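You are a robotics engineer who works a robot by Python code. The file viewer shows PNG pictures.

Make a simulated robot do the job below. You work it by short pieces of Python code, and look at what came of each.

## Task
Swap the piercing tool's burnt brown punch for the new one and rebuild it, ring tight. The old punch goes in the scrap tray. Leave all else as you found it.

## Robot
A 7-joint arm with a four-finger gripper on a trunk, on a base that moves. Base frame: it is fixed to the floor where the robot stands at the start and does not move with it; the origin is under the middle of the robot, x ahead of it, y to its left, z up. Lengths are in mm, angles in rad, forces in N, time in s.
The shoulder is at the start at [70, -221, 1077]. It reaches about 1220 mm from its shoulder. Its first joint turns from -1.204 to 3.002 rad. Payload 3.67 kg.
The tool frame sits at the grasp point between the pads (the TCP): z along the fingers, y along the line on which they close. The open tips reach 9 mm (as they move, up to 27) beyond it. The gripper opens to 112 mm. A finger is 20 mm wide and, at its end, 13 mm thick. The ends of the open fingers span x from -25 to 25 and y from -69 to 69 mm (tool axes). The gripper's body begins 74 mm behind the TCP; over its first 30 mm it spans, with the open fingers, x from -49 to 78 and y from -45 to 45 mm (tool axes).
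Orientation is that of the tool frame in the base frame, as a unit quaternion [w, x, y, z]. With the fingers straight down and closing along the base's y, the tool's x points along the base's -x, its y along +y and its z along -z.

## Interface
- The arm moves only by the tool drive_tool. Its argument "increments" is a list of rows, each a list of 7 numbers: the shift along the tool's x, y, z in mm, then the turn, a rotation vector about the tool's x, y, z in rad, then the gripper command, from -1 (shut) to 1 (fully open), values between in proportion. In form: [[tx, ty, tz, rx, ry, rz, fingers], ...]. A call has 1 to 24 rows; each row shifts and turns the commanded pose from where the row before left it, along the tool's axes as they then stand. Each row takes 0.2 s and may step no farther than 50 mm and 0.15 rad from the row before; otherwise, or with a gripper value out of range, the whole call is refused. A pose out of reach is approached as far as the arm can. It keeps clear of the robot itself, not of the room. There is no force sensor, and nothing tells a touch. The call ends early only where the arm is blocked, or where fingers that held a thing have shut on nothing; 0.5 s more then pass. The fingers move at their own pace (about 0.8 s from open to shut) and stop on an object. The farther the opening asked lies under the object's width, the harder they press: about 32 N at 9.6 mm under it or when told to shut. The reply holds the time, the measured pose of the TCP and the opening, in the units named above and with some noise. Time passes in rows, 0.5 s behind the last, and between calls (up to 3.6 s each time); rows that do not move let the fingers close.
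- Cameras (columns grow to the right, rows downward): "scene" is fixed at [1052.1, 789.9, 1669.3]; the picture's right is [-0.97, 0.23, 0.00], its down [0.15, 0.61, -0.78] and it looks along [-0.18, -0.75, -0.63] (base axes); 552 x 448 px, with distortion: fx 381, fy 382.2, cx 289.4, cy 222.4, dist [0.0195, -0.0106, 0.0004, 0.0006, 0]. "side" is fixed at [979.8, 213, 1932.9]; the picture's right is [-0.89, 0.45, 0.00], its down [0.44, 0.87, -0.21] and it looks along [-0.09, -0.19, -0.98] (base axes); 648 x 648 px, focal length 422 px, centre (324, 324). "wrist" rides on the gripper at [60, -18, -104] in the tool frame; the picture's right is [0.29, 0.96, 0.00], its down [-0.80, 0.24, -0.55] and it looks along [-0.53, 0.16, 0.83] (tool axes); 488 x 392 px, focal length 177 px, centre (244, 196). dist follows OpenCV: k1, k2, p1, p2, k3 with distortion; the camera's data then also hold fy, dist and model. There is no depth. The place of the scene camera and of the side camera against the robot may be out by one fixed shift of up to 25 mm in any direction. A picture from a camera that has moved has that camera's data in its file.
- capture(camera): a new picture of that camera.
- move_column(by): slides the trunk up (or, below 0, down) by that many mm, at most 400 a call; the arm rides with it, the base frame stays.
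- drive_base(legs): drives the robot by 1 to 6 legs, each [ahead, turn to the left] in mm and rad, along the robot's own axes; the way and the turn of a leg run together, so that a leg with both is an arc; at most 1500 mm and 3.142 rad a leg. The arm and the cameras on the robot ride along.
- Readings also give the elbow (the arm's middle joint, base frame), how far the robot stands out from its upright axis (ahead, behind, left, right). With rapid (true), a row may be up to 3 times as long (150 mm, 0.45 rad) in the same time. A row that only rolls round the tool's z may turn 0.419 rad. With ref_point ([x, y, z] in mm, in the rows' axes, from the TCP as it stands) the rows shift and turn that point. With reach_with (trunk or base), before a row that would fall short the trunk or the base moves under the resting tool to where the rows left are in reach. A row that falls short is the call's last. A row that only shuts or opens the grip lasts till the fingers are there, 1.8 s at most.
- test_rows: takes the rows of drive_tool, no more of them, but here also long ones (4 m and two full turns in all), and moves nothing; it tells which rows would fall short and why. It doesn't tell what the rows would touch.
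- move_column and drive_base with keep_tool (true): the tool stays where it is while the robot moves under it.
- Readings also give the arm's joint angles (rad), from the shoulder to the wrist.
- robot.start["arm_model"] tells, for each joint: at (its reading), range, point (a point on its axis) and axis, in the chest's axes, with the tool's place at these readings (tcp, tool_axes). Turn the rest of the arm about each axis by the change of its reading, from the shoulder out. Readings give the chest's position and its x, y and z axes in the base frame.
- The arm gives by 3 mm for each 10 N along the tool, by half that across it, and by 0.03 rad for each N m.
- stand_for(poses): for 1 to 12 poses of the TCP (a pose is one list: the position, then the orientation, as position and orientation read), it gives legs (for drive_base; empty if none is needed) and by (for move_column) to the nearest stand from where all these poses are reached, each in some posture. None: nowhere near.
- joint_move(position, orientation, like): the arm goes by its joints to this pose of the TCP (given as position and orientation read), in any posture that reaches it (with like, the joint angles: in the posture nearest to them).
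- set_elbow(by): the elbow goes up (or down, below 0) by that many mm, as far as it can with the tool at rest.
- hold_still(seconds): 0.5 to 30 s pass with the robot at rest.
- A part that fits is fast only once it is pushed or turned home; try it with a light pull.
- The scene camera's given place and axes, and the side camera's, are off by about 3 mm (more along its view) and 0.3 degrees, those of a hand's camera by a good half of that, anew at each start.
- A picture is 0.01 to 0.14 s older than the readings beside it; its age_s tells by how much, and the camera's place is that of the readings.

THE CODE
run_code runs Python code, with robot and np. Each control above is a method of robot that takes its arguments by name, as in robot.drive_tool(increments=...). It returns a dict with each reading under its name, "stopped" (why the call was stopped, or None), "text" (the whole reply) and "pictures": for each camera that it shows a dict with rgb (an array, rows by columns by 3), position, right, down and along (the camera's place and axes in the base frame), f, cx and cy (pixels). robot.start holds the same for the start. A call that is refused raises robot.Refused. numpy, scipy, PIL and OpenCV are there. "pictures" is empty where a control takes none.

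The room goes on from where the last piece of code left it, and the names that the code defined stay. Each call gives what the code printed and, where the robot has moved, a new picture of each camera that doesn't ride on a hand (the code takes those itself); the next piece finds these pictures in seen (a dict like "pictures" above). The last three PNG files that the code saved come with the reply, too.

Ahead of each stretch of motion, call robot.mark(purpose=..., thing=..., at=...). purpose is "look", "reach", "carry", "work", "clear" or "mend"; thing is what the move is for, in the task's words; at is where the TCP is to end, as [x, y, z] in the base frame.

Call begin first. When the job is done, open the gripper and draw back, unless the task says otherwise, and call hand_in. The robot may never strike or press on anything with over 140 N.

Request:
begin()

```text
The code runs in /workdir/runs/start0.
t: 0.0
position: [435.0, 329.2, 1089.7]
orientation: [0.0, 0.0, 1.0, 0.0]
width: 112.1
joint angles: [2.039, -0.084, 1.658, 1.74, 2.037, 1.534, -1.306]
elbow: [527.9, -142.1, 1311.3]
trunk travel left (down, up): [-525.0, 315.0]
robot x, y, heading: [2.0, -3.1, 0.001]
stands out: [618.0, 280.0, 409.0, 300.0]
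chest position: [0.8, 0.3, 1076.7]
chest axes: [[1.0, 0.0, -0.0002], [0.0, 1.0, 0.0], [0.0002, 0.0, 1.0]]
at 0 s; pictures: scene, side
```

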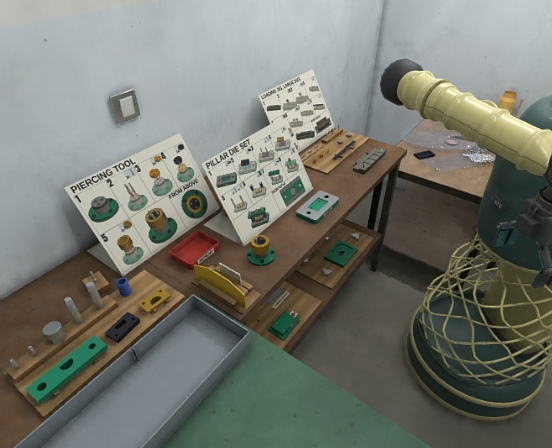

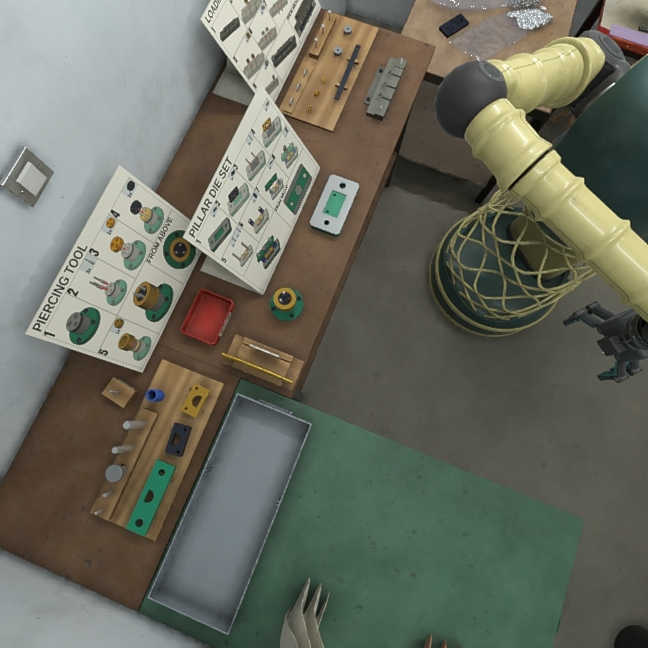

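```python
from PIL import Image
import cv2
print(robot.start.keys())
print(robot.start['arm_model'])
P=robot.start['pictures']
for k,v in P.items(): print(k,{a:b for a,b in v.items() if a!='rgb'})
def crop(rgb,box,s,name):
    im=Image.fromarray(np.asarray(rgb).astype(np.uint8)).crop(box)
    im=im.resize((int(im.width*s),int(im.height*s)),Image.LANCZOS); im.save(name)
def avg(cam,n=8):
    a=[]
    for i in range(n):
        r=robot.capture(camera=cam); p=r['pictures'][cam]; a.append(np.asarray(p['rgb']).astype(float))
    p=dict(p); p['rgb']=np.clip(np.mean(a,0),0,255).astype(np.uint8); return p
S0=avg('scene');D0=avg('side')
crop(S0['rgb'],(55,125,225,285),6,'a.png')
crop(D0['rgb'],(15,155,215,385),5,'b.png')
crop(S0['rgb'],(160,215,300,325),7,'c.png')
```

```text
dict_keys(['stopped', 'text', 't', 'position', 'orientation', 'width', 'joint angles', 'elbow', 'trunk travel left (down, up)', 'robot x, y, heading', 'stands out', 'chest position', 'chest axes', 'pictures', 'arm_model'])
{'at': [2.03889, -0.0843, 1.65736, 1.7394, 2.03732, 1.53397, -1.30603], 'range': [[-1.15192, 2.96706], [-0.40143, 2.56563], [-2.56563, 2.56563], [0.03491, 2.51327], [-2.86234, 2.86234], [-2.00713, 2.00713], [-3.00197, 3.00197]], 'point': [[69.8, -136.1, 0.1], [69.8, -221.4, 0.1], [208.5, -208.3, 70.3], [528.0, -141.4, 235.4], [519.2, 15.9, 246.2], [433.9, 330.7, 234.2], [434.0, 330.7, 179.2]], 'axis': [[0.0, -1.0, 0.0], [0.4513, 0.0, -0.8924], [0.8892, 0.0842, 0.4497], [-0.4431, -0.0861, 0.8923], [-0.2614, 0.9645, -0.0368], [-0.9652, -0.2615, -0.0005], [0.0005, 0.0001, -1.0]], 'slides': [False, False, False, False, False, False, False], 'tcp': [434.0, 330.8, 12.7], 'tool_axes': [[-1.0, 0.0001, -0.0005], [0.0001, 1.0, 0.0001], [0.0005, 0.0001, -1.0]]}
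scene {'position': array([1052.1,  789.9, 1669.3]), 'right': array([-0.972,  0.235,  0.   ]), 'down': array([ 0.1485,  0.6142, -0.7751]), 'along': array([-0.1822, -0.7534, -0.6319]), 'f': 381.0, 'cx': 289.4, 'cy': 222.4, 'fy': 382.2, 'dist': array([ 0.0195, -0.0106,  0.0004,  0.0006,  0.    ]), 'model': 'radial', 'age_s': 0.035}
wrist {'position': array([ 373.4,  312.5, 1192.8]), 'right': array([-2.877e-01,  9.577e-01,  4.000e-04]), 'down': array([0.797 , 0.2391, 0.5547]), 'along': array([ 0.5312,  0.1599, -0.8321]), 'f': 176.7, 'cx': 244.0, 'cy': 196.0, 'age_s': 0.044}
side {'position': array([ 979.8,  213. , 1932.9]), 'right': array([-0.8918,  0.4525,  0.    ]), 'down': array([ 0.4426,  0.8722, -0.2083]), 'along': array([-0.0942, -0.1857, -0.9781]), 'f': 422.2, 'cx': 324.0, 'cy': 324.0, 'age_s': 0.034}
at 0 s; pictures: a.png, b.png, c.png
```

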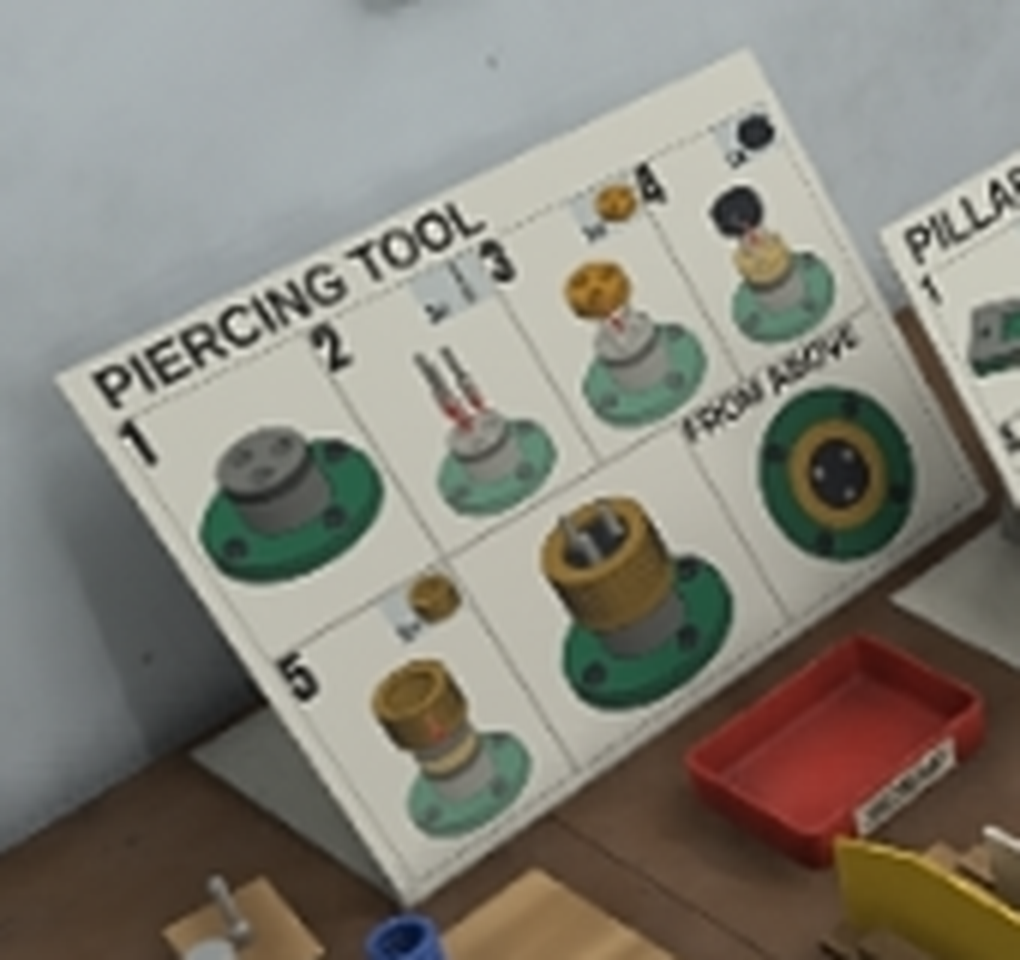

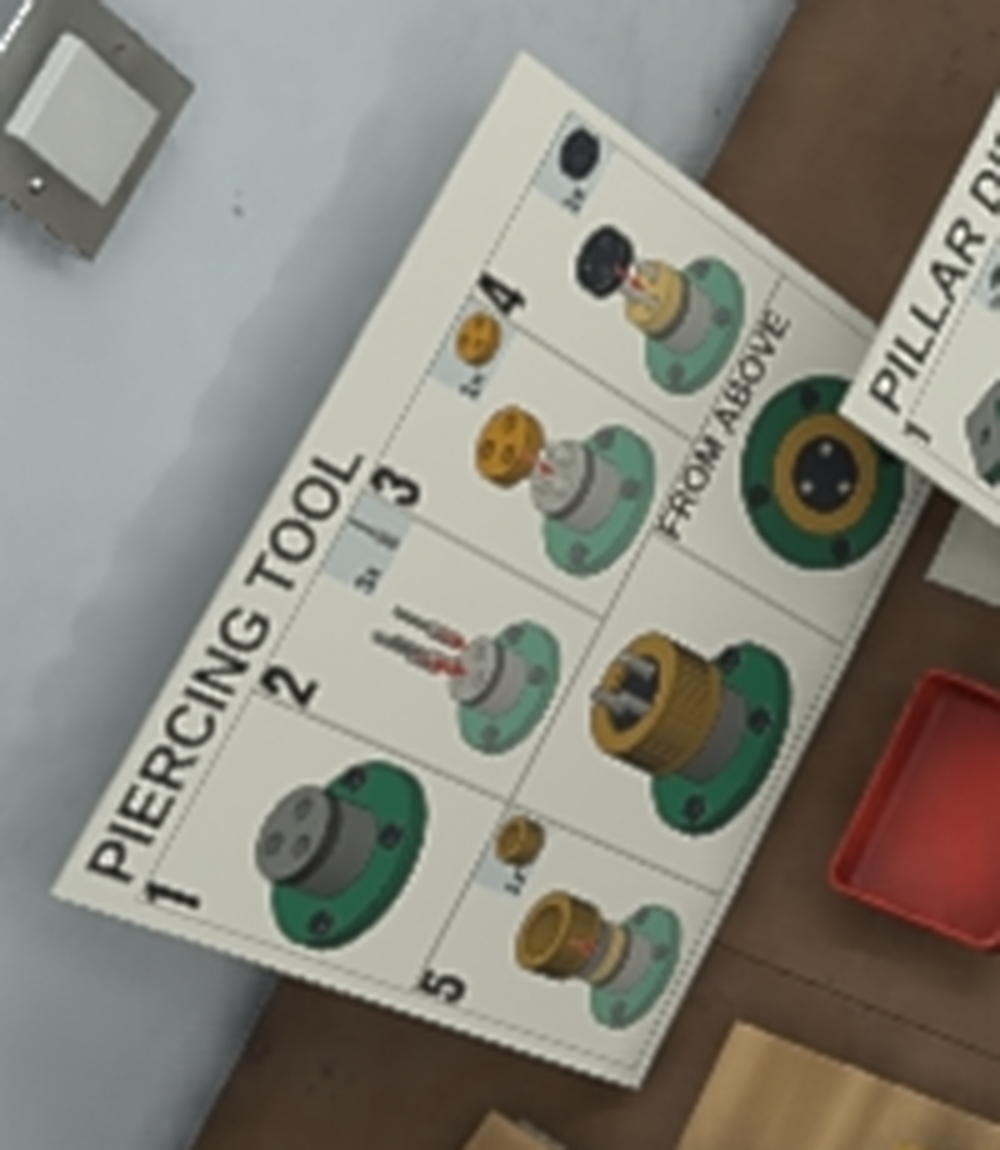

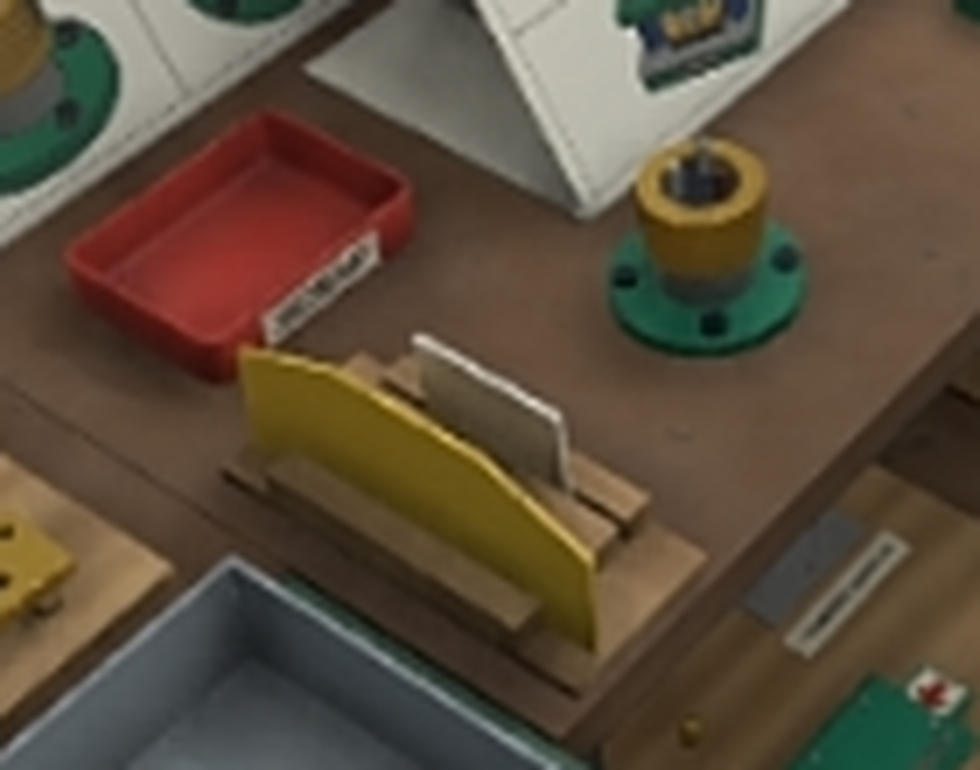

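```python
crop(D0['rgb'],(255,270,325,335),14,'a.png')
crop(D0['rgb'],(85,350,225,490),7,'b.png')
crop(S0['rgb'],(30,255,185,365),7,'c.png')
```

```text
at 0 s; pictures: a.png, b.png, c.png
```

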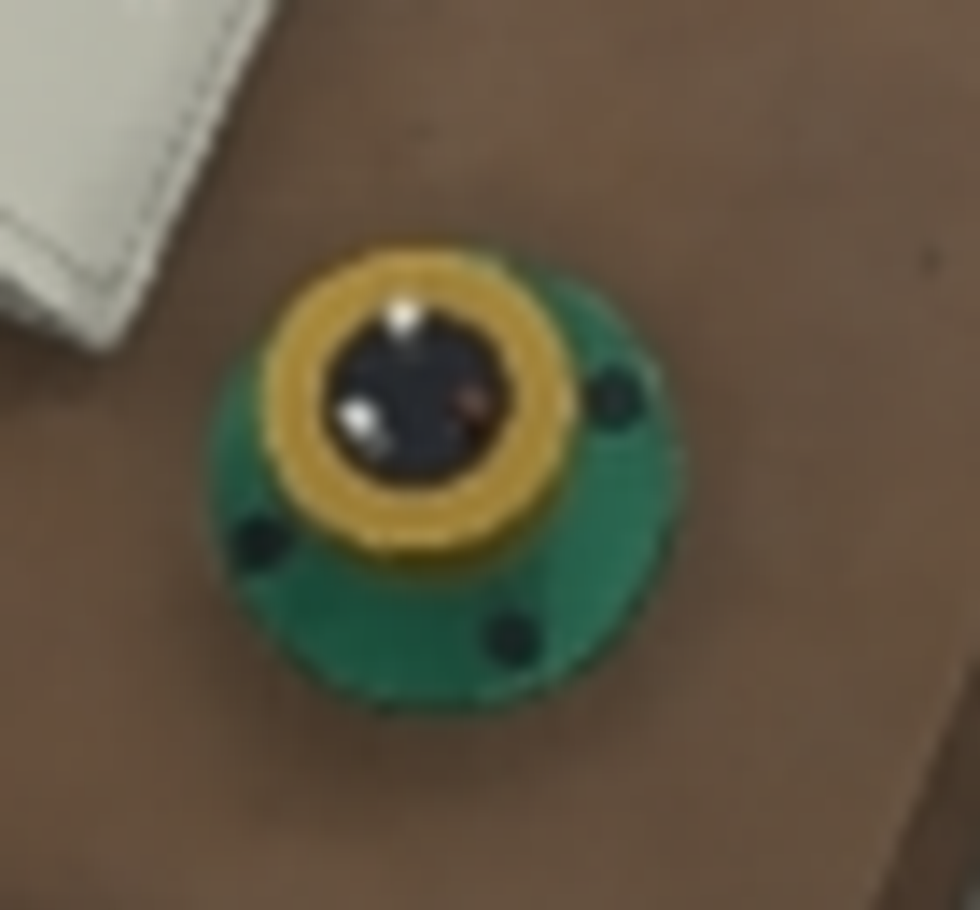

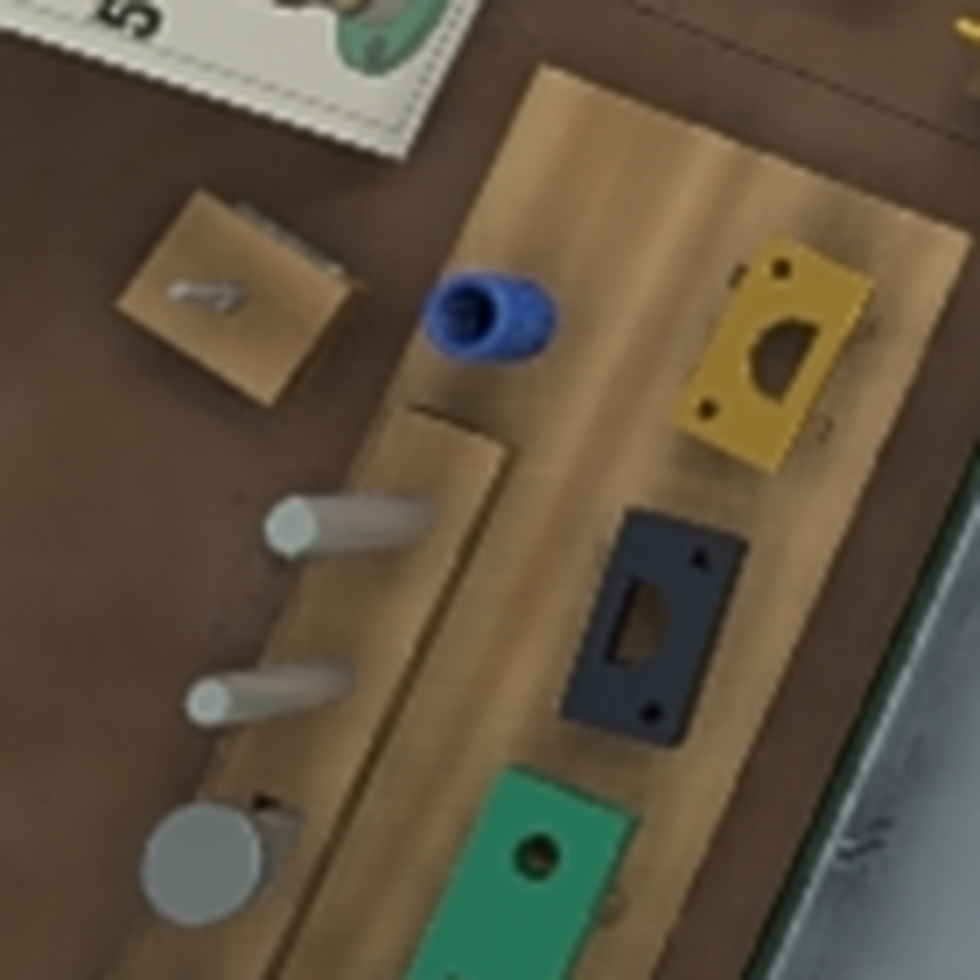

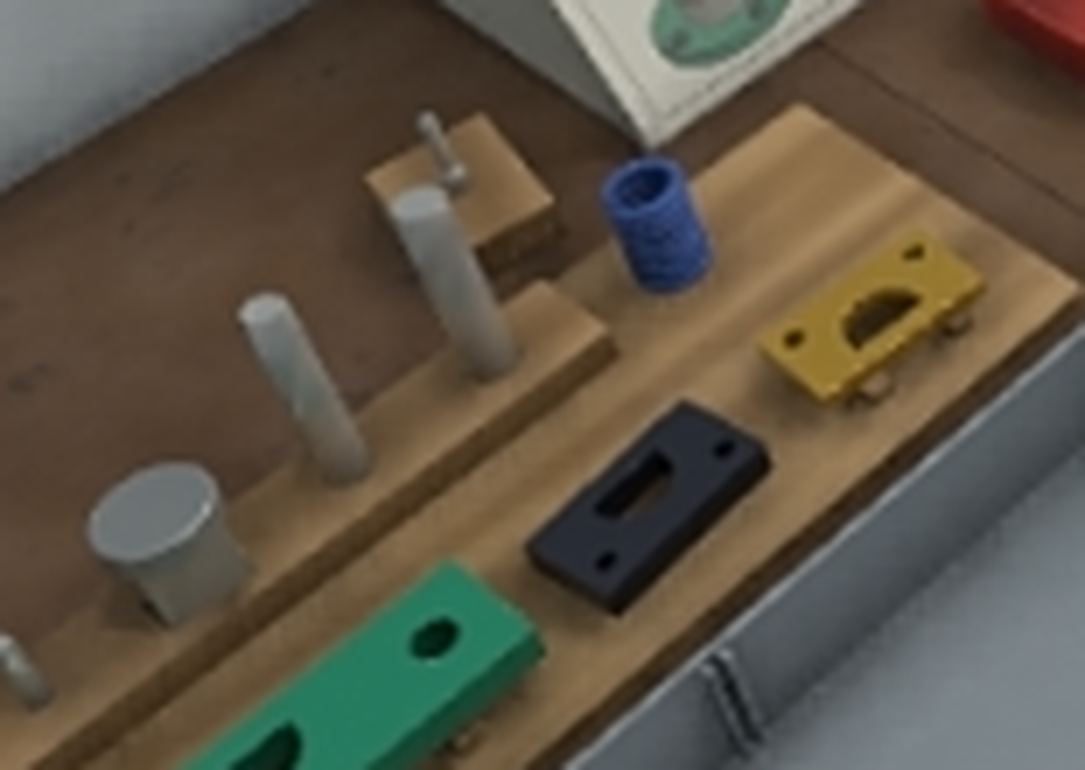

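```python
from scipy.spatial.transform import Rotation as Rot
from scipy.optimize import least_squares
np.set_printoptions(precision=2,suppress=True,linewidth=160)
def ray(p,u,v):
    fx=p['f'];fy=p.get('fy',fx)
    if 'dist' in p:
        K=np.array([[fx,0,p['cx']],[0,fy,p['cy']],[0,0,1.]])
        x,y=cv2.undistortPoints(np.array([[[u,v]]],float),K,np.array(p['dist']))[0,0]
    else: x=(u-p['cx'])/fx;y=(v-p['cy'])/fy
    d=np.array(p['along'])+x*np.array(p['right'])+y*np.array(p['down'])
    return np.array(p['position'],float),d/np.linalg.norm(d)
def proj(p,X):
    X=np.atleast_2d(X)-np.array(p['position'])
    z=X@p['along'];x=X@p['right']/z;y=X@p['down']/z
    if 'dist' in p:
        k1,k2,p1,p2,k3=p['dist'];r2=x*x+y*y;c=1+k1*r2+k2*r2**2
        x,y=x*c+2*p1*x*y+p2*(r2+2*x*x),y*c+p1*(r2+2*y*y)+2*p2*x*y
    return np.stack([p['cx']+p['f']*x,p['cy']+p.get('fy',p['f'])*y],1)
def tri(*obs):
    A=np.zeros((3,3));b=np.zeros(3);R=[]
    for p,u,v in obs:
        o,d=ray(p,u,v);M=np.eye(3)-np.outer(d,d);A+=M;b+=M@o;R.append((M,o))
    X=np.linalg.solve(A,b)
    return X,[round(float(np.linalg.norm(M@(X-o))),1) for M,o in R]
def onz(p,u,v,z):
    o,d=ray(p,u,v);return o+d*(z-o[2])/d[2]
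print('ring top',tri((S0,160+702/7,215+182/7),(D0,255+418/14,270+398/14)))
print('bolt front',tri((S0,160+713/7,215+323/7),(D0,255+511/14,270+639/14)))
print('bolt r',tri((S0,160+785/7,215+259/7),(D0,255+613/14,270+399/14)))
print('bolt l',tri((S0,160+625/7,215+276/7),(D0,255+261/14,270+543/14)))
print('card corner',tri((S0,160+585/7,215+216/7),(D0,255+108/14,270+352/14)))
print('new tip',tri((S0,30+428/7,255+119/7),(D0,85+178/7,350+292/7)))
print('new foot',tri((S0,30+457/7,255+182/7),(D0,85+232/7,350+295/7)))
for a,b in [((482,113),(200,189)),((366,180),(117,303)),((553,201),(353,287))]:
    print('block',tri((S0,30+a[0]/7,255+a[1]/7),(D0,85+b[0]/7,350+b[1]/7)))
print('pillar',tri((S0,30+420/7,255+204/7),(D0,85+290/7,350+527/7)))
print('spring',tri((S0,30+643/7,255+183/7),(D0,85+465/7,350+315/7)))
for n,a,b in [('pc TL',(64.5,187.5),(25.5,333.5)),('pc TR',(179.5,133),(119.5,165.5)),('pc BL',(123,276),(142.5,372.5)),('pd TL',(201.8,164),(183,237)),('pd BR',(314,190),(320,166)),('yel1',(160+243/7,215+350/7),(222,354)),('yel2',(160+592/7,215+560/7),(292,382)),('wh1',(160+418/7,215+338/7),(243,341)),('benchcorner',(406,150),(436,44)),('bin',(193.3,295),(238,393)),('bin2',(252,332),(311,423))]:
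    print(n,tri((S0,*a),(D0,*b)))
crop(D0['rgb'],(165,165,385,405),4.5,'a.png')
Image.fromarray(P['wrist']['rgb']).resize((976,784)).save('b.png')
```

```text
ring top (array([934.77, -95.33, 870.2 ]), [2.9, 2.9])
bolt front (array([938.26, -58.89, 818.06]), [2.3, 2.3])
bolt r (array([898.77, -93.48, 816.53]), [2.8, 2.8])
bolt l (array([972.6 , -97.93, 818.36]), [2.9, 2.9])
card corner (array([ 983.44, -148.07,  813.  ]), [2.2, 2.2])
new tip (array([1424.39,  -74.01,  875.61]), [2.5, 2.5])
new foot (array([1424.11,  -74.44,  837.47]), [1.7, 1.7])
block (array([1421.42, -116.91,  834.42]), [2.1, 2.1])
block (array([1465.28,  -92.86,  829.83]), [2.4, 2.4])
block (array([1385.57,  -58.16,  833.23]), [1.3, 1.3])
pillar (array([1395.56,   29.47,  930.05]), [2.8, 2.8])
spring (array([1338.39,  -21.59,  871.16]), [2.6, 2.6])
pc TL (array([1450.93, -208.94, 1078.76]), [3.2, 3.2])
pc TR (array([1139.38, -484.82, 1074.32]), [4.1, 4.1])
pc BL (array([1356.64,  -99.18,  815.24]), [2.3, 2.3])
pd TL (array([1078.5 , -262.6 , 1070.46]), [5.0, 5.0])
pd BR (array([ 654.35, -445.39,  784.25]), [4.6, 4.6])
yel1 (array([1139.42,  -35.52,  872.64]), [3.4, 3.4])
yel2 (array([1013.61,  107.47,  869.7 ]), [2.3, 2.3])
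wh1 (array([1074.16,  -45.36,  854.3 ]), [9.2, 9.2])
benchcorner (array([ 123.87, -670.44,  780.82]), [0.3, 0.3])
bin (array([1147.19,   70.23,  864.41]), [1.3, 1.3])
bin2 (array([1014.23,  218.65,  858.27]), [4.4, 4.4])
at 0 s; pictures: a.png, b.png
```

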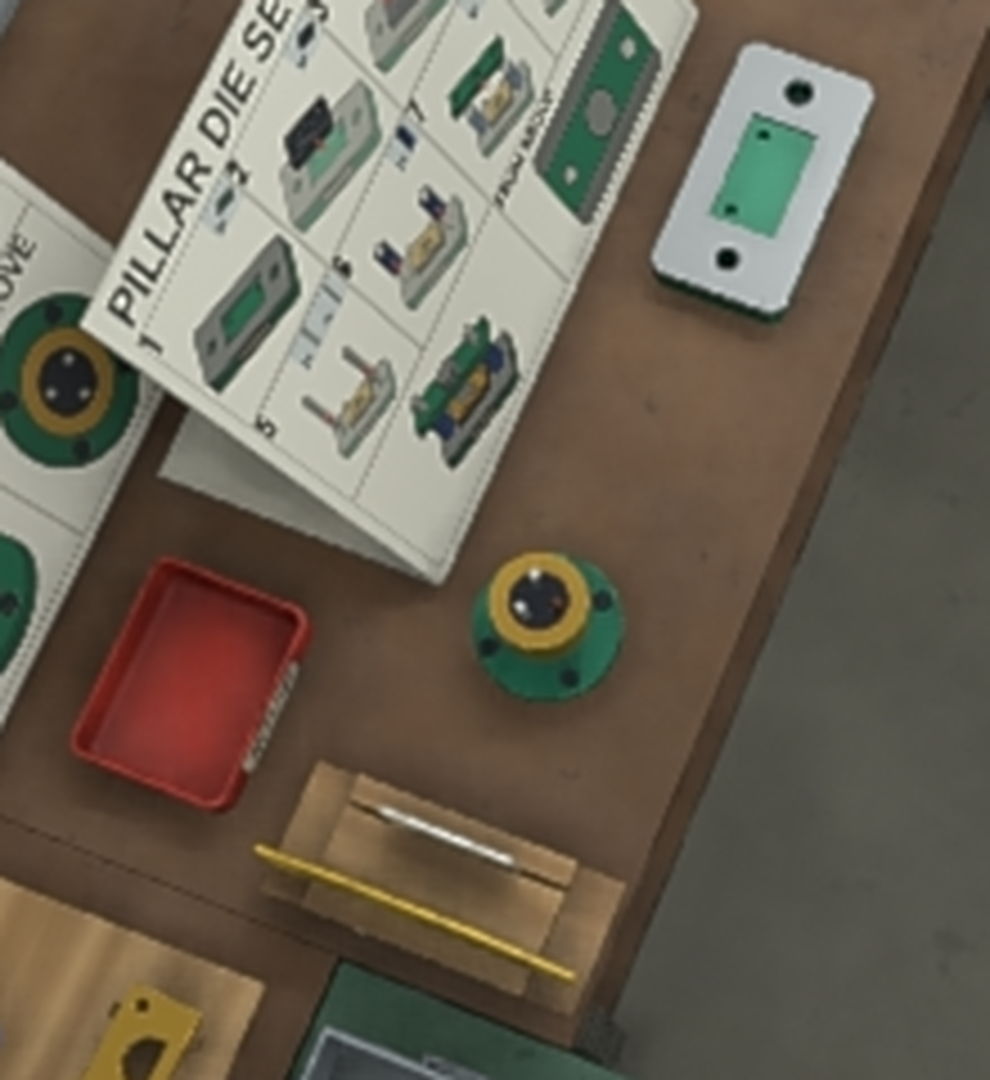

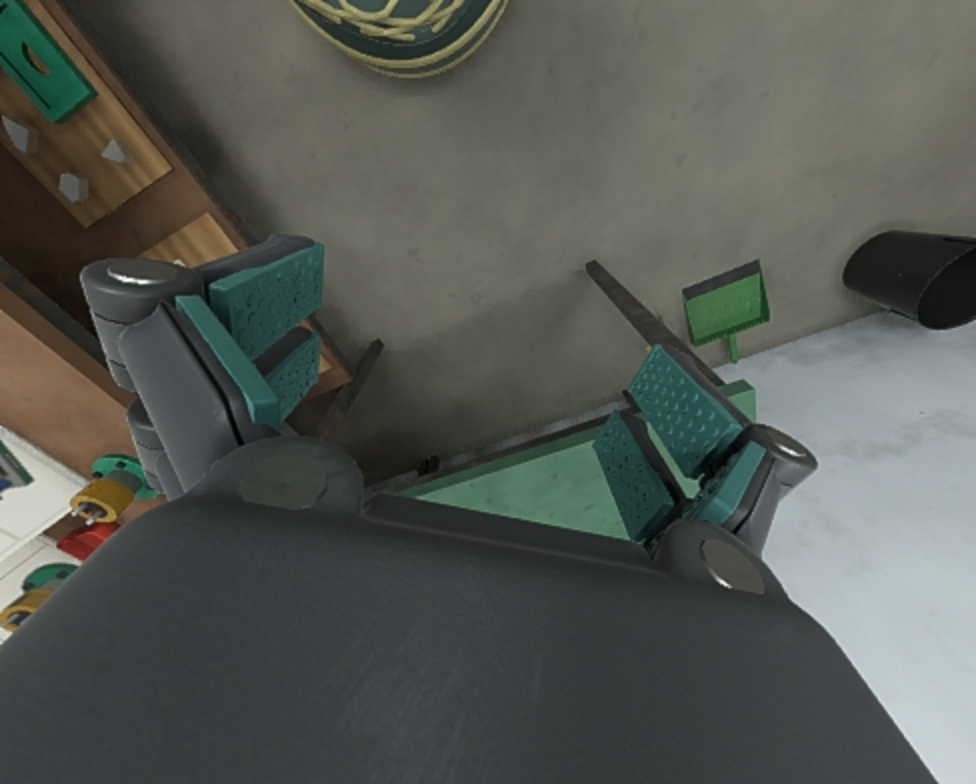

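```python
W0=avg('wrist')
crop(W0['rgb'],(20,100,430,310),3,'a.png')
crop(D0['rgb'],(548,285,648,400),8,'b.png')
for n,uv in [('green edge',(240,379)),('green edge',(584,520)),('green',(557,648)),('bench edge',(436,44)),('bench e2',(292,394)),('bench e3',(339,284))]:
    print(n,onz(D0,*uv,805))
print(tri((S0,160+288/7,215+572/7),(D0,165+340/4.5,165+963/4.5)))
# top-down map at z=805
def ortho(p,z,x0,x1,y0,y1,s):
    xs=np.arange(x0,x1,1/s);ys=np.arange(y1,y0,-1/s)
    X,Y=np.meshgrid(xs,ys);uv=proj(p,np.stack([X.ravel(),Y.ravel(),np.full(X.size,z)],1)).astype(np.float32)
    return cv2.remap(np.asarray(p['rgb']),uv[:,0].reshape(X.shape),uv[:,1].reshape(X.shape),cv2.INTER_CUBIC)
im=ortho(D0,805,0,1700,-700,900,0.6).copy()
for x in range(0,1700,200):
    cv2.line(im,(int(x*.6),0),(int(x*.6),im.shape[0]),(255,255,255),1);cv2.putText(im,str(x),(int(x*.6)+2,12),0,.4,(255,255,0))
for y in range(-600,900,200):
    cv2.line(im,(0,int((900-y)*.6)),(im.shape[1],int((900-y)*.6)),(255,255,255),1);cv2.putText(im,str(y),(2,int((900-y)*.6)-2),0,.4,(255,255,0))
Image.fromarray(im).save('c.png')
rs=[robot.capture(camera='wrist') for i in range(6)]
print(rs[0].keys()); print(rs[0]['text'])
for r in rs: print(r.get('position'),r.get('orientation'),r['pictures']['wrist']['position'],r['pictures']['wrist']['along']*1000)
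```

```text
green edge [1137.88   31.11  805.  ]
green edge [520.25 735.46 805.  ]
green [735.28 939.88 805.  ]
bench edge [ 141.48 -651.9   805.  ]
bench e2 [1031.9   129.03  805.  ]
bench e3 [782.3  -83.88 805.  ]
(array([1133.28,   32.75,  809.59]), [2.6, 2.6])
dict_keys(['stopped', 'text', 'taken', 'pictures'])
taken
None None [ 373.4  312.5 1192.8] [ 531.2  159.9 -832.1]
None None [ 373.4  312.5 1192.8] [ 531.2  159.9 -832.1]
None None [ 373.4  312.5 1192.8] [ 531.2  159.9 -832.1]
None None [ 373.4  312.5 1192.8] [ 531.2  159.9 -832.1]
None None [ 373.4  312.5 1192.8] [ 531.2  159.9 -832.1]
None None [ 373.4  312.5 1192.8] [ 531.2  159.9 -832.1]
at 0 s; pictures: a.png, b.png, c.png
```

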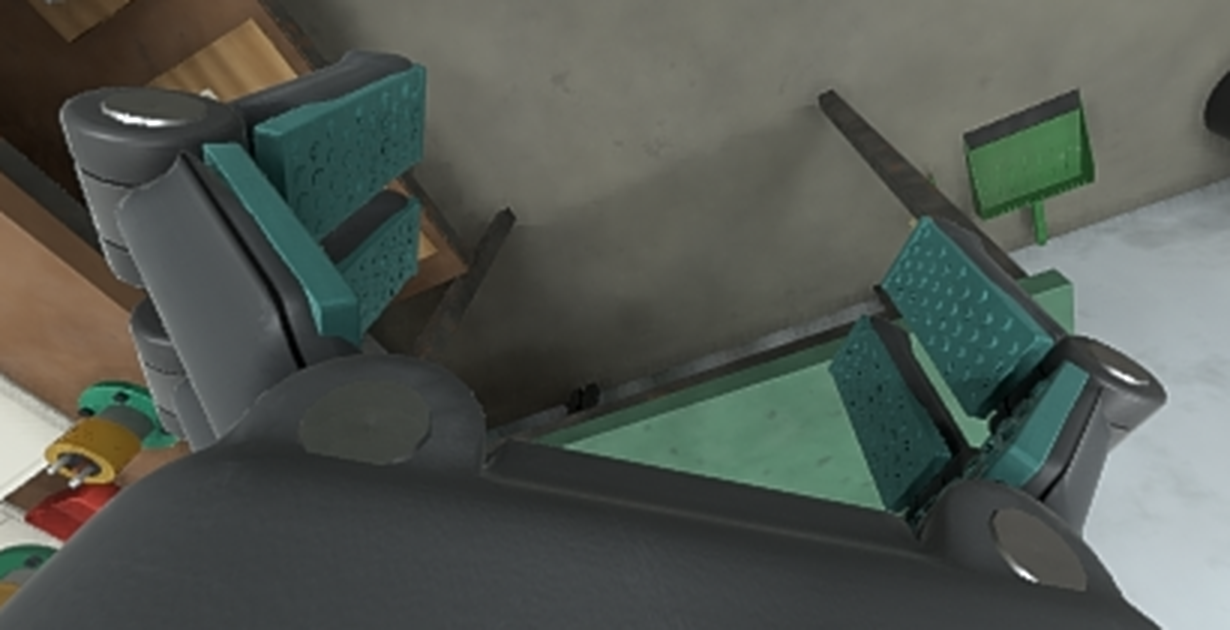

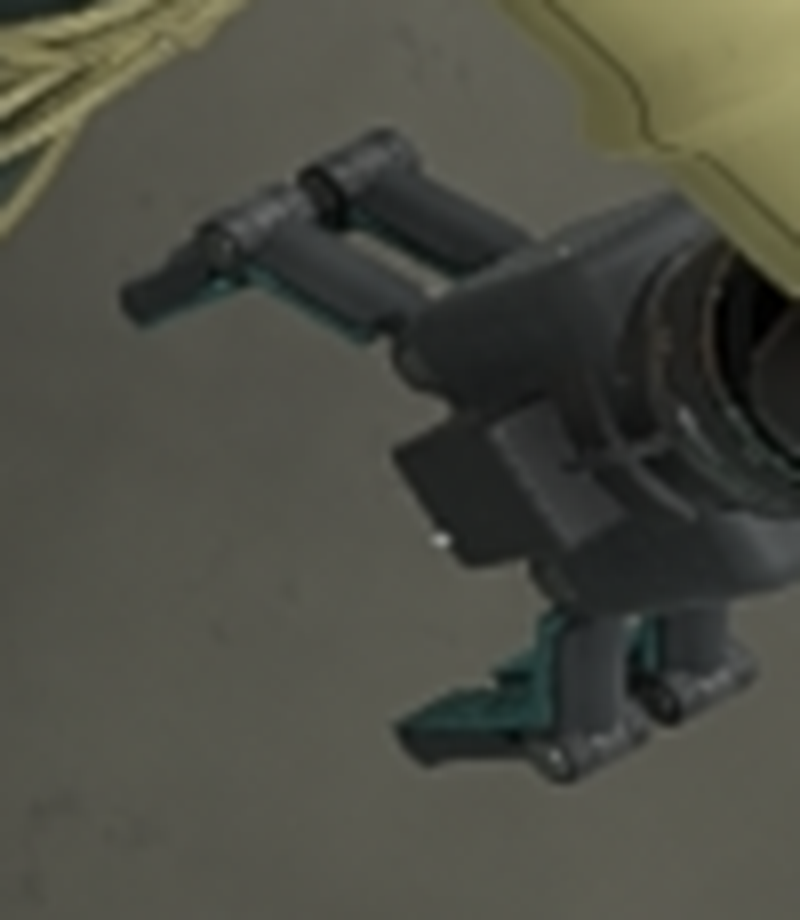

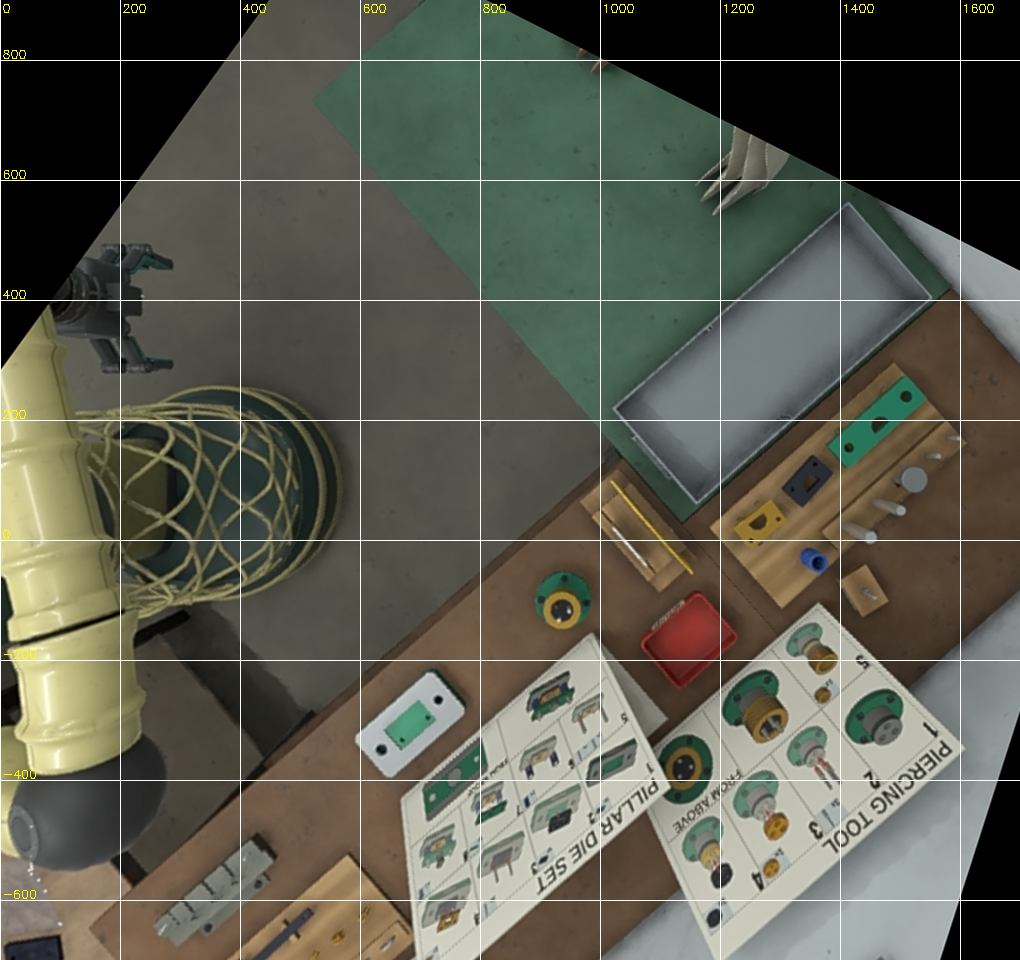

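```python
def Rdown(yaw):
    c,s=np.cos(np.radians(yaw)),np.sin(np.radians(yaw))
    x=np.array([c,s,0]);z=np.array([0,0,-1.]);return np.stack([x,np.cross(z,x),z],1)
def quat(R):
    q=Rot.from_matrix(R).as_quat();return [float(q[3]),*map(float,q[:3])]
def Rq(q): return Rot.from_quat([q[1],q[2],q[3],q[0]]).as_matrix()
e1=np.array([.752,.659,0]);nn=np.array([-.659,.752,0])
poses=[[935,-95,860]+quat(Rdown(-49)),[935,-95,960]+quat(Rdown(-49)),[1424,-74,880]+quat(Rdown(-49)),[1424,-74,980]+quat(Rdown(-49)),[1150,-165,880]+quat(Rdown(-49)),[800,-180,830]+quat(Rdown(-49))]
print(robot.stand_for(poses=poses)['text'])
AM=robot.start['arm_model']
def fk(q):
    R=np.eye(3);t=np.zeros(3);pts=[]
    for i in range(7):
        p=np.array(AM['point'][i]);a=np.array(AM['axis'][i]);a=a/np.linalg.norm(a)
        pts.append(R@p+t)
        Ri=Rot.from_rotvec(a*(q[i]-AM['at'][i])).as_matrix()
        t=R@(p-Ri@p)+t;R=R@Ri
    return R@np.array(AM['tcp'])+t,R@np.array(AM['tool_axes']).T,pts
lo,hi=np.array(AM['range']).T
def ik(pos,R,base,cz,q0,ez=None):
    Rb=Rot.from_euler('z',base[2]).as_matrix();o=np.array([base[0],base[1],cz])
    def f(q):
        p,Rr,pts=fk(q)
        r=[*(Rb@p+o-pos),*(300*Rot.from_matrix((Rb@Rr)@R.T).as_rotvec()),*(0.5*(q-q0))]
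        if ez is not None:r.append(0.02*(pts[3][2]+cz-ez))
        return r
    s=least_squares(f,np.clip(q0,lo+.01,hi-.01),bounds=(lo,hi));p,Rr,pts=fk(s.x)
    return s.x,Rb@pts[3]+o,np.linalg.norm(s.fun[:6])
for base in [(462,232,0),(430,210,0.45),(400,200,0.45)]:
  for cz in (1077,1250):
    print(base,cz);q=np.array(AM['at'])
    for ps in poses:
        q,e,err=ik(np.array(ps[:3]),Rq(ps[3:]),base,cz,q,1280);print('  ',ps[:3],q,e.round(),round(err,1))
```

```text
legs: [[0.0, 0.62], [645.2, 0.0], [0.0, -0.358]]
by: 0.0
(462, 232, 0) 1077
   [935, -95, 860] [ 1.48  0.78  1.67  2.51  1.67  2.01 -3.  ] [ 926. -329. 1044.] 287.5
   [935, -95, 960] [ 1.47  0.82  2.09  2.51  2.04  2.01 -3.  ] [ 909. -349. 1056.] 278.2
   [1424, -74, 880] [ 2.06 -0.14 -0.46  1.08  0.53 -1.1  -2.65] [1004.   67. 1290.] 0.0
   [1424, -74, 980] [ 2.04 -0.28 -0.83  1.04  0.87 -1.35 -2.79] [ 995.  130. 1283.] 0.0
   [1150, -165, 880] [ 2.44 -0.08 -0.42  1.9   0.53 -0.68 -3.  ] [ 891.   36. 1454.] 0.1
   [800, -180, 830] [ 2.97  0.65 -0.47  2.51 -1.17 -0.52 -1.79] [ 634. -318. 1469.] 40.5
(462, 232, 0) 1250
   [935, -95, 860] [ 2.31  0.23 -0.15  2.36  0.45  0.09 -3.  ] [ 931. -112. 1562.] 0.1
   [935, -95, 960] [ 2.53  0.1  -0.23  2.42  0.47 -0.12 -3.  ] [ 856.  -48. 1654.] 0.1
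   [1424, -74, 880] [ 1.69 -0.31 -0.94  1.02  1.13 -1.14 -2.86] [1035.  140. 1288.] 0.0
   [1424, -74, 980] [ 1.66 -0.4  -1.28  1.07  1.38 -1.39 -2.93] [1023.  181. 1282.] 0.0
   [1150, -165, 880] [ 2.2   0.06 -0.3   1.85  0.52 -0.41 -3.  ] [ 971.  -33. 1528.] 0.1
   [800, -180, 830] [ 2.29  0.52 -0.38  2.5   0.09  0.33 -3.  ] [ 888. -260. 1518.] 0.1
(430, 210, 0.45) 1077
   [935, -95, 860] [ 1.33  1.26  1.84  2.51  1.76  2.01 -3.  ] [ 971. -312. 1039.] 297.8
   [935, -95, 960] [ 1.18  1.29  2.5   2.51  2.21  2.01 -3.  ] [ 951. -332. 1042.] 283.0
   [1424, -74, 880] [ 2.04  0.12 -0.92  1.29  0.85 -1.12 -2.91] [1049.  163. 1289.] 0.0
   [1424, -74, 980] [ 2.    0.03 -1.19  1.26  1.03 -1.36 -2.98] [1040.  205. 1282.] 0.0
   [1150, -165, 880] [ 2.58  0.27 -0.8   2.01  0.42 -0.59 -3.  ] [ 917.   18. 1481.] 0.1
   [800, -180, 830] [ 2.97  0.47 -1.2   2.51 -0.07 -0.25 -3.  ] [ 787. -160. 1516.] 59.9
(430, 210, 0.45) 1250
   [935, -95, 860] [ 1.67 -0.21 -1.02  2.45 -1.21  1.17 -0.99] [1019.  335. 1282.] 0.0
   [935, -95, 960] [ 1.65 -0.31 -1.31  2.51 -1.43  1.37 -0.9 ] [ 991.  372. 1281.] 2.0
   [1424, -74, 880] [ 1.65  0.05 -1.12  1.24 -1.81  1.18  0.08] [1080.  213. 1278.] 0.0
   [1424, -74, 980] [ 1.64 -0.01 -1.36  1.29 -1.7   1.39  0.05] [1069.  242. 1281.] 0.0
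   [1150, -165, 880] [ 1.65 -0.08 -1.19  1.97 -1.5   1.2  -0.58] [1055.  272. 1280.] 0.0
   [800, -180, 830] [ 1.67  0.26 -0.91  2.51 -1.07  1.1  -1.55] [1105.  110. 1278.] 13.6
(400, 200, 0.45) 1077
   [935, -95, 860] [ 1.36  1.25  1.8   2.51  1.71  2.01 -3.  ] [ 945. -318. 1044.] 294.7
   [935, -95, 960] [ 1.26  1.29  2.35  2.51  2.12  2.01 -3.  ] [ 926. -339. 1050.] 283.2
   [1424, -74, 880] [ 2.05  0.18 -0.82  1.18  0.72 -1.11 -2.8 ] [1026.  122. 1289.] 0.0
   [1424, -74, 980] [ 2.01  0.08 -1.12  1.15  0.96 -1.36 -2.89] [1017.  171. 1282.] 0.0
   [1150, -165, 880] [ 2.52  0.25 -0.79  1.95  0.47 -0.64 -3.  ] [ 904.   27. 1468.] 0.1
   [800, -180, 830] [ 2.97  0.46 -1.12  2.51 -0.15 -0.23 -2.85] [ 758. -164. 1518.] 47.7
(400, 200, 0.45) 1250
   [935, -95, 860] [ 2.48  0.6  -0.56  2.4   0.38  0.13 -3.  ] [ 947. -123. 1562.] 0.1
   [935, -95, 960] [ 2.66  0.39 -0.68  2.47  0.4  -0.08 -3.  ] [ 872.  -59. 1657.] 0.1
   [1424, -74, 880] [ 1.68  0.1  -1.05  1.13  1.23 -1.15 -2.97] [1058.  178. 1287.] 0.0
   [1424, -74, 980] [ 1.7   0.04 -1.27  1.18  1.33 -1.34 -3.  ] [1047.  207. 1304.] 0.1
   [1150, -165, 880] [ 2.32  0.47 -0.6   1.91  0.46 -0.37 -3.  ] [ 987.  -45. 1538.] 0.1
   [800, -180, 830] [ 1.68  0.17 -0.91  2.51 -1.06  1.1  -1.47] [1067.  145. 1285.] 3.1
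at 0 s; pictures: scene, side
```

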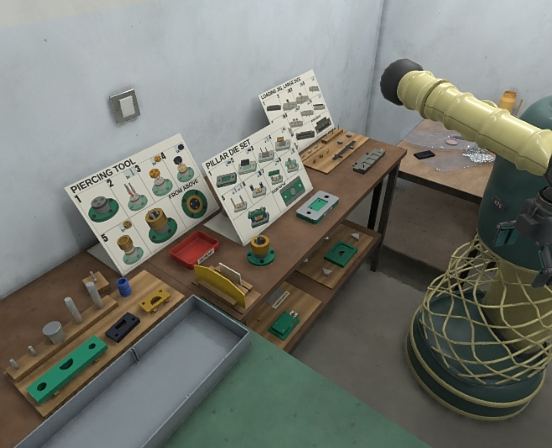

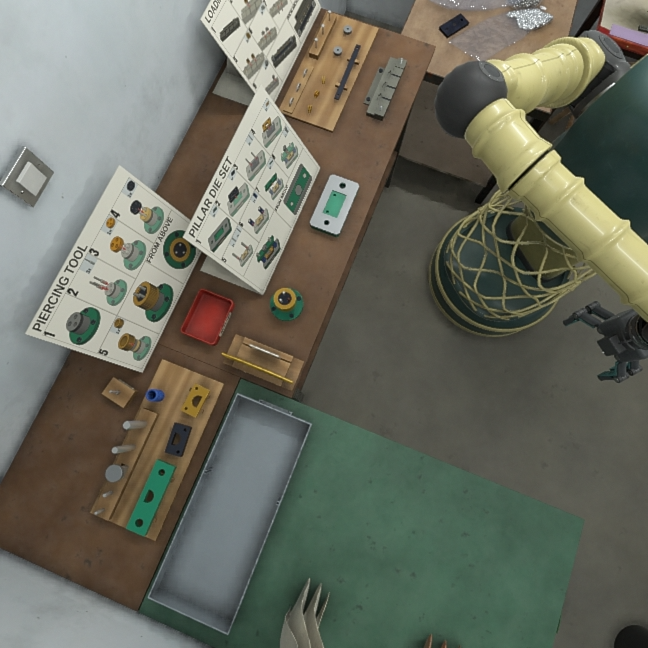

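```python
from scipy.interpolate import CubicSpline
from scipy.spatial.transform import Slerp
class St: pass
C=St();C.p=np.array([434.5,330.2,1089.3]);C.R=Rdown(180);C.g=1.0;C.yaw=180.
def gw(w): return float(np.clip(w/56.-1,-1,1))
def mkrows(ps):
    p,R=C.p.copy(),C.R.copy();rows=[]
    for (p2,R2,g) in ps:
        rows.append([*map(float,R.T@(np.array(p2)-p)),*map(float,Rot.from_matrix(R.T@R2).as_rotvec()),float(g)]);p,R=np.array(p2,float),R2
    return rows
LOG=[]
def show(r):
    R=Rq(r['orientation'])
    print('t',r['t'],'stop',r['stopped'],'pos',np.array(r['position']),'d',np.array(r['position'])-C.p,'rot err mrad',1000*Rot.from_matrix(R@C.R.T).as_rotvec(),'w',r['width'],'\n  q',r['joint angles'],'elbow',r['elbow'],'chest',r['chest position'])
def run(ps,**kw):
    rows=mkrows(ps);r=None
    for i in range(0,len(rows),24):
        r=robot.drive_tool(increments=rows[i:i+24],**kw)
        j=min(i+24,len(rows))-1
        C.p,C.R,C.g=np.array(ps[j][0],float),ps[j][1],ps[j][2]
        LOG.append((C.p.copy(),C.R.copy(),r));C.last=r;show(r)
        if r['stopped']: print(r['text']);break
    return r
def ease(n,k=0.25):
    t=(np.arange(n)+.5)/n;v=np.minimum(1,np.minimum(t,1-t)/k+.15);return np.cumsum(v)/v.sum()
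def bez(pts,s):
    pts=[np.array(p,float) for p in pts]
    while len(pts)>1: pts=[a+(b-a)*s for a,b in zip(pts,pts[1:])]
    return pts[0]
ps=[(bez([C.p,[700,-100,1075],[415,-516,1050]],s),Rdown(180-172*s),1.0) for s in ease(24,.15)]
print(np.abs(np.array(mkrows(ps))).max(0))
print(robot.test_rows(increments=mkrows(ps))['text'])
def legs_end(legs):
    x=y=h=0
    for d,a in legs:
        ch=d if abs(a)<1e-6 else 2*d/a*np.sin(a/2)
        x+=ch*np.cos(h+a/2);y+=ch*np.sin(h+a/2);h+=a
    return x,y,h
print(legs_end([[100,.79],[385,0],[100,-.64]]))
q=np.array([2,0.9,1.6,2.2,2,1.2,1.])
for p_ in poses:
    q,e,err=ik(np.array(p_[:3]),Rq(p_[3:]),(448,353,.15),1077,q,1280);print('  ',p_[:3],q,e.round(),round(err,1))
```

```text
[40.15 34.32  2.23  0.    0.    0.14  1.  ]
every row is in reach
(np.float64(448.5415728914265), np.float64(355.4935949651888), 0.15000000000000002)
   [935, -95, 860] [0.41 2.02 2.48 2.35 1.73 1.14 1.52] [ 567. -337. 1275.] 0.0
   [935, -95, 960] [0.59 2.03 2.57 2.33 1.89 1.36 1.47] [ 530. -339. 1271.] 0.0
   [1424, -74, 880] [2.1  0.66 0.4  1.05 2.4  1.17 0.97] [ 971. -101. 1262.] 0.0
   [1424, -74, 980] [2.17 0.7  0.55 1.02 2.28 1.35 1.01] [ 951. -118. 1281.] 0.0
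   [1150, -165, 880] [2.82 1.12 0.01 1.81 1.94 1.16 1.25] [ 725. -303. 1280.] 0.0
   [800, -180, 830] [ 2.97  0.48 -1.    2.45  2.66  0.22  0.41] [ 686. -107. 1513.] 0.1
at 0 s; pictures: scene, side
```

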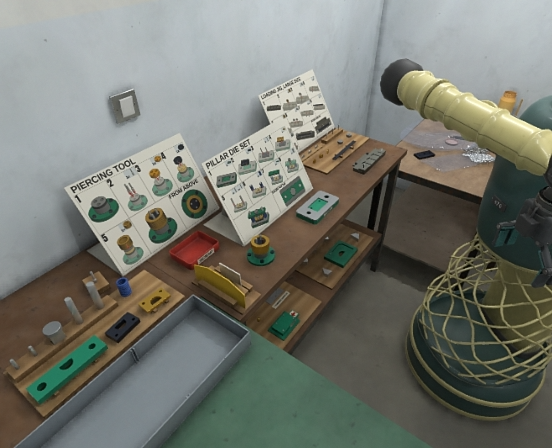

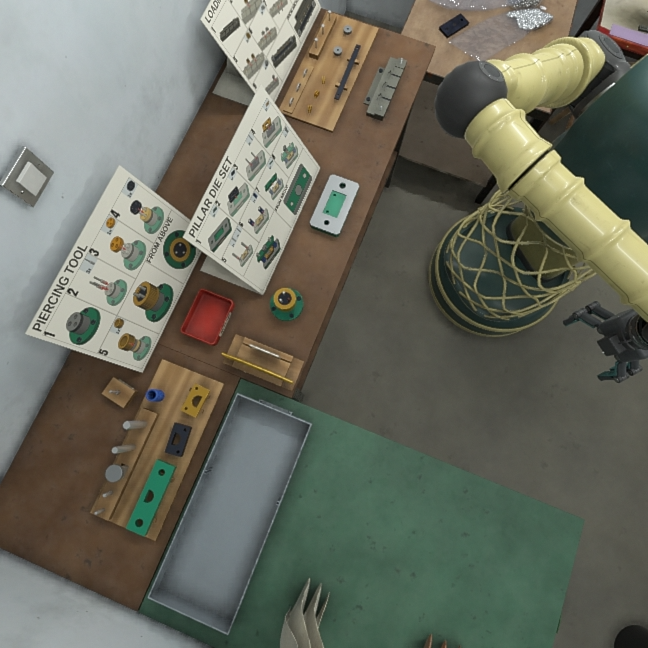

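```python
legs=[[100,.81],[385,0],[100,-.81]];print(legs_end(legs))
robot.mark(purpose='reach',thing='ring of the piercing tool',at=[935,-95,1020])
ps=[(bez([C.p,[640,-80,1075],[487,-448,1020]],s),Rdown(180-172*s),1.0) for s in ease(24,.15)]
r=run(ps)
if not r['stopped']:
    r=robot.drive_base(legs=legs);print(r['text'])
W1=avg('wrist');crop(W1['rgb'],(0,0,488,392),2,'a.png');print({k:v for k,v in W1.items() if k!='rgb'})
```

```text
(np.float64(444.293236037075), np.float64(355.5176157246661), 0.0)
t 5.8 stop None pos [ 486.1 -448.5 1021. ] d [-0.9 -0.5  1. ] rot err mrad [-0.14  2.    2.56] w 112.1 
  q [2.414, 1.508, 1.093, 2.241, 1.841, 1.822, 0.613] elbow [127.9, -739.4, 1112.2] chest [-0.5, -0.8, 1077.3]
t: 12.5
position: [926.9, -98.2, 1021.4]
orientation: [-0.001, 0.998, 0.061, -0.001]
width: 112.1
joint angles: [2.416, 1.51, 1.091, 2.241, 1.843, 1.824, 0.621]
elbow: [567.0, -385.9, 1112.8]
trunk travel left (down, up): [-525.0, 315.0]
robot x, y, heading: [449.0, 354.5, -0.015]
stands out: [571.0, 280.0, 300.0, 823.0]
chest position: [445.0, 352.2, 1077.5]
chest axes: [[0.9999, -0.0118, -0.0003], [0.0118, 0.9999, 0.0006], [0.0003, -0.0006, 1.0]]
{'position': array([ 984. ,  -75.3, 1124.5]), 'right': array([ 0.4 , -0.92, -0.  ]), 'down': array([-0.76, -0.34,  0.55]), 'along': array([-0.51, -0.22, -0.83]), 'f': 176.7, 'cx': 244.0, 'cy': 196.0, 'age_s': 0.019}
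at 13 s; pictures: scene, side, a.png
```

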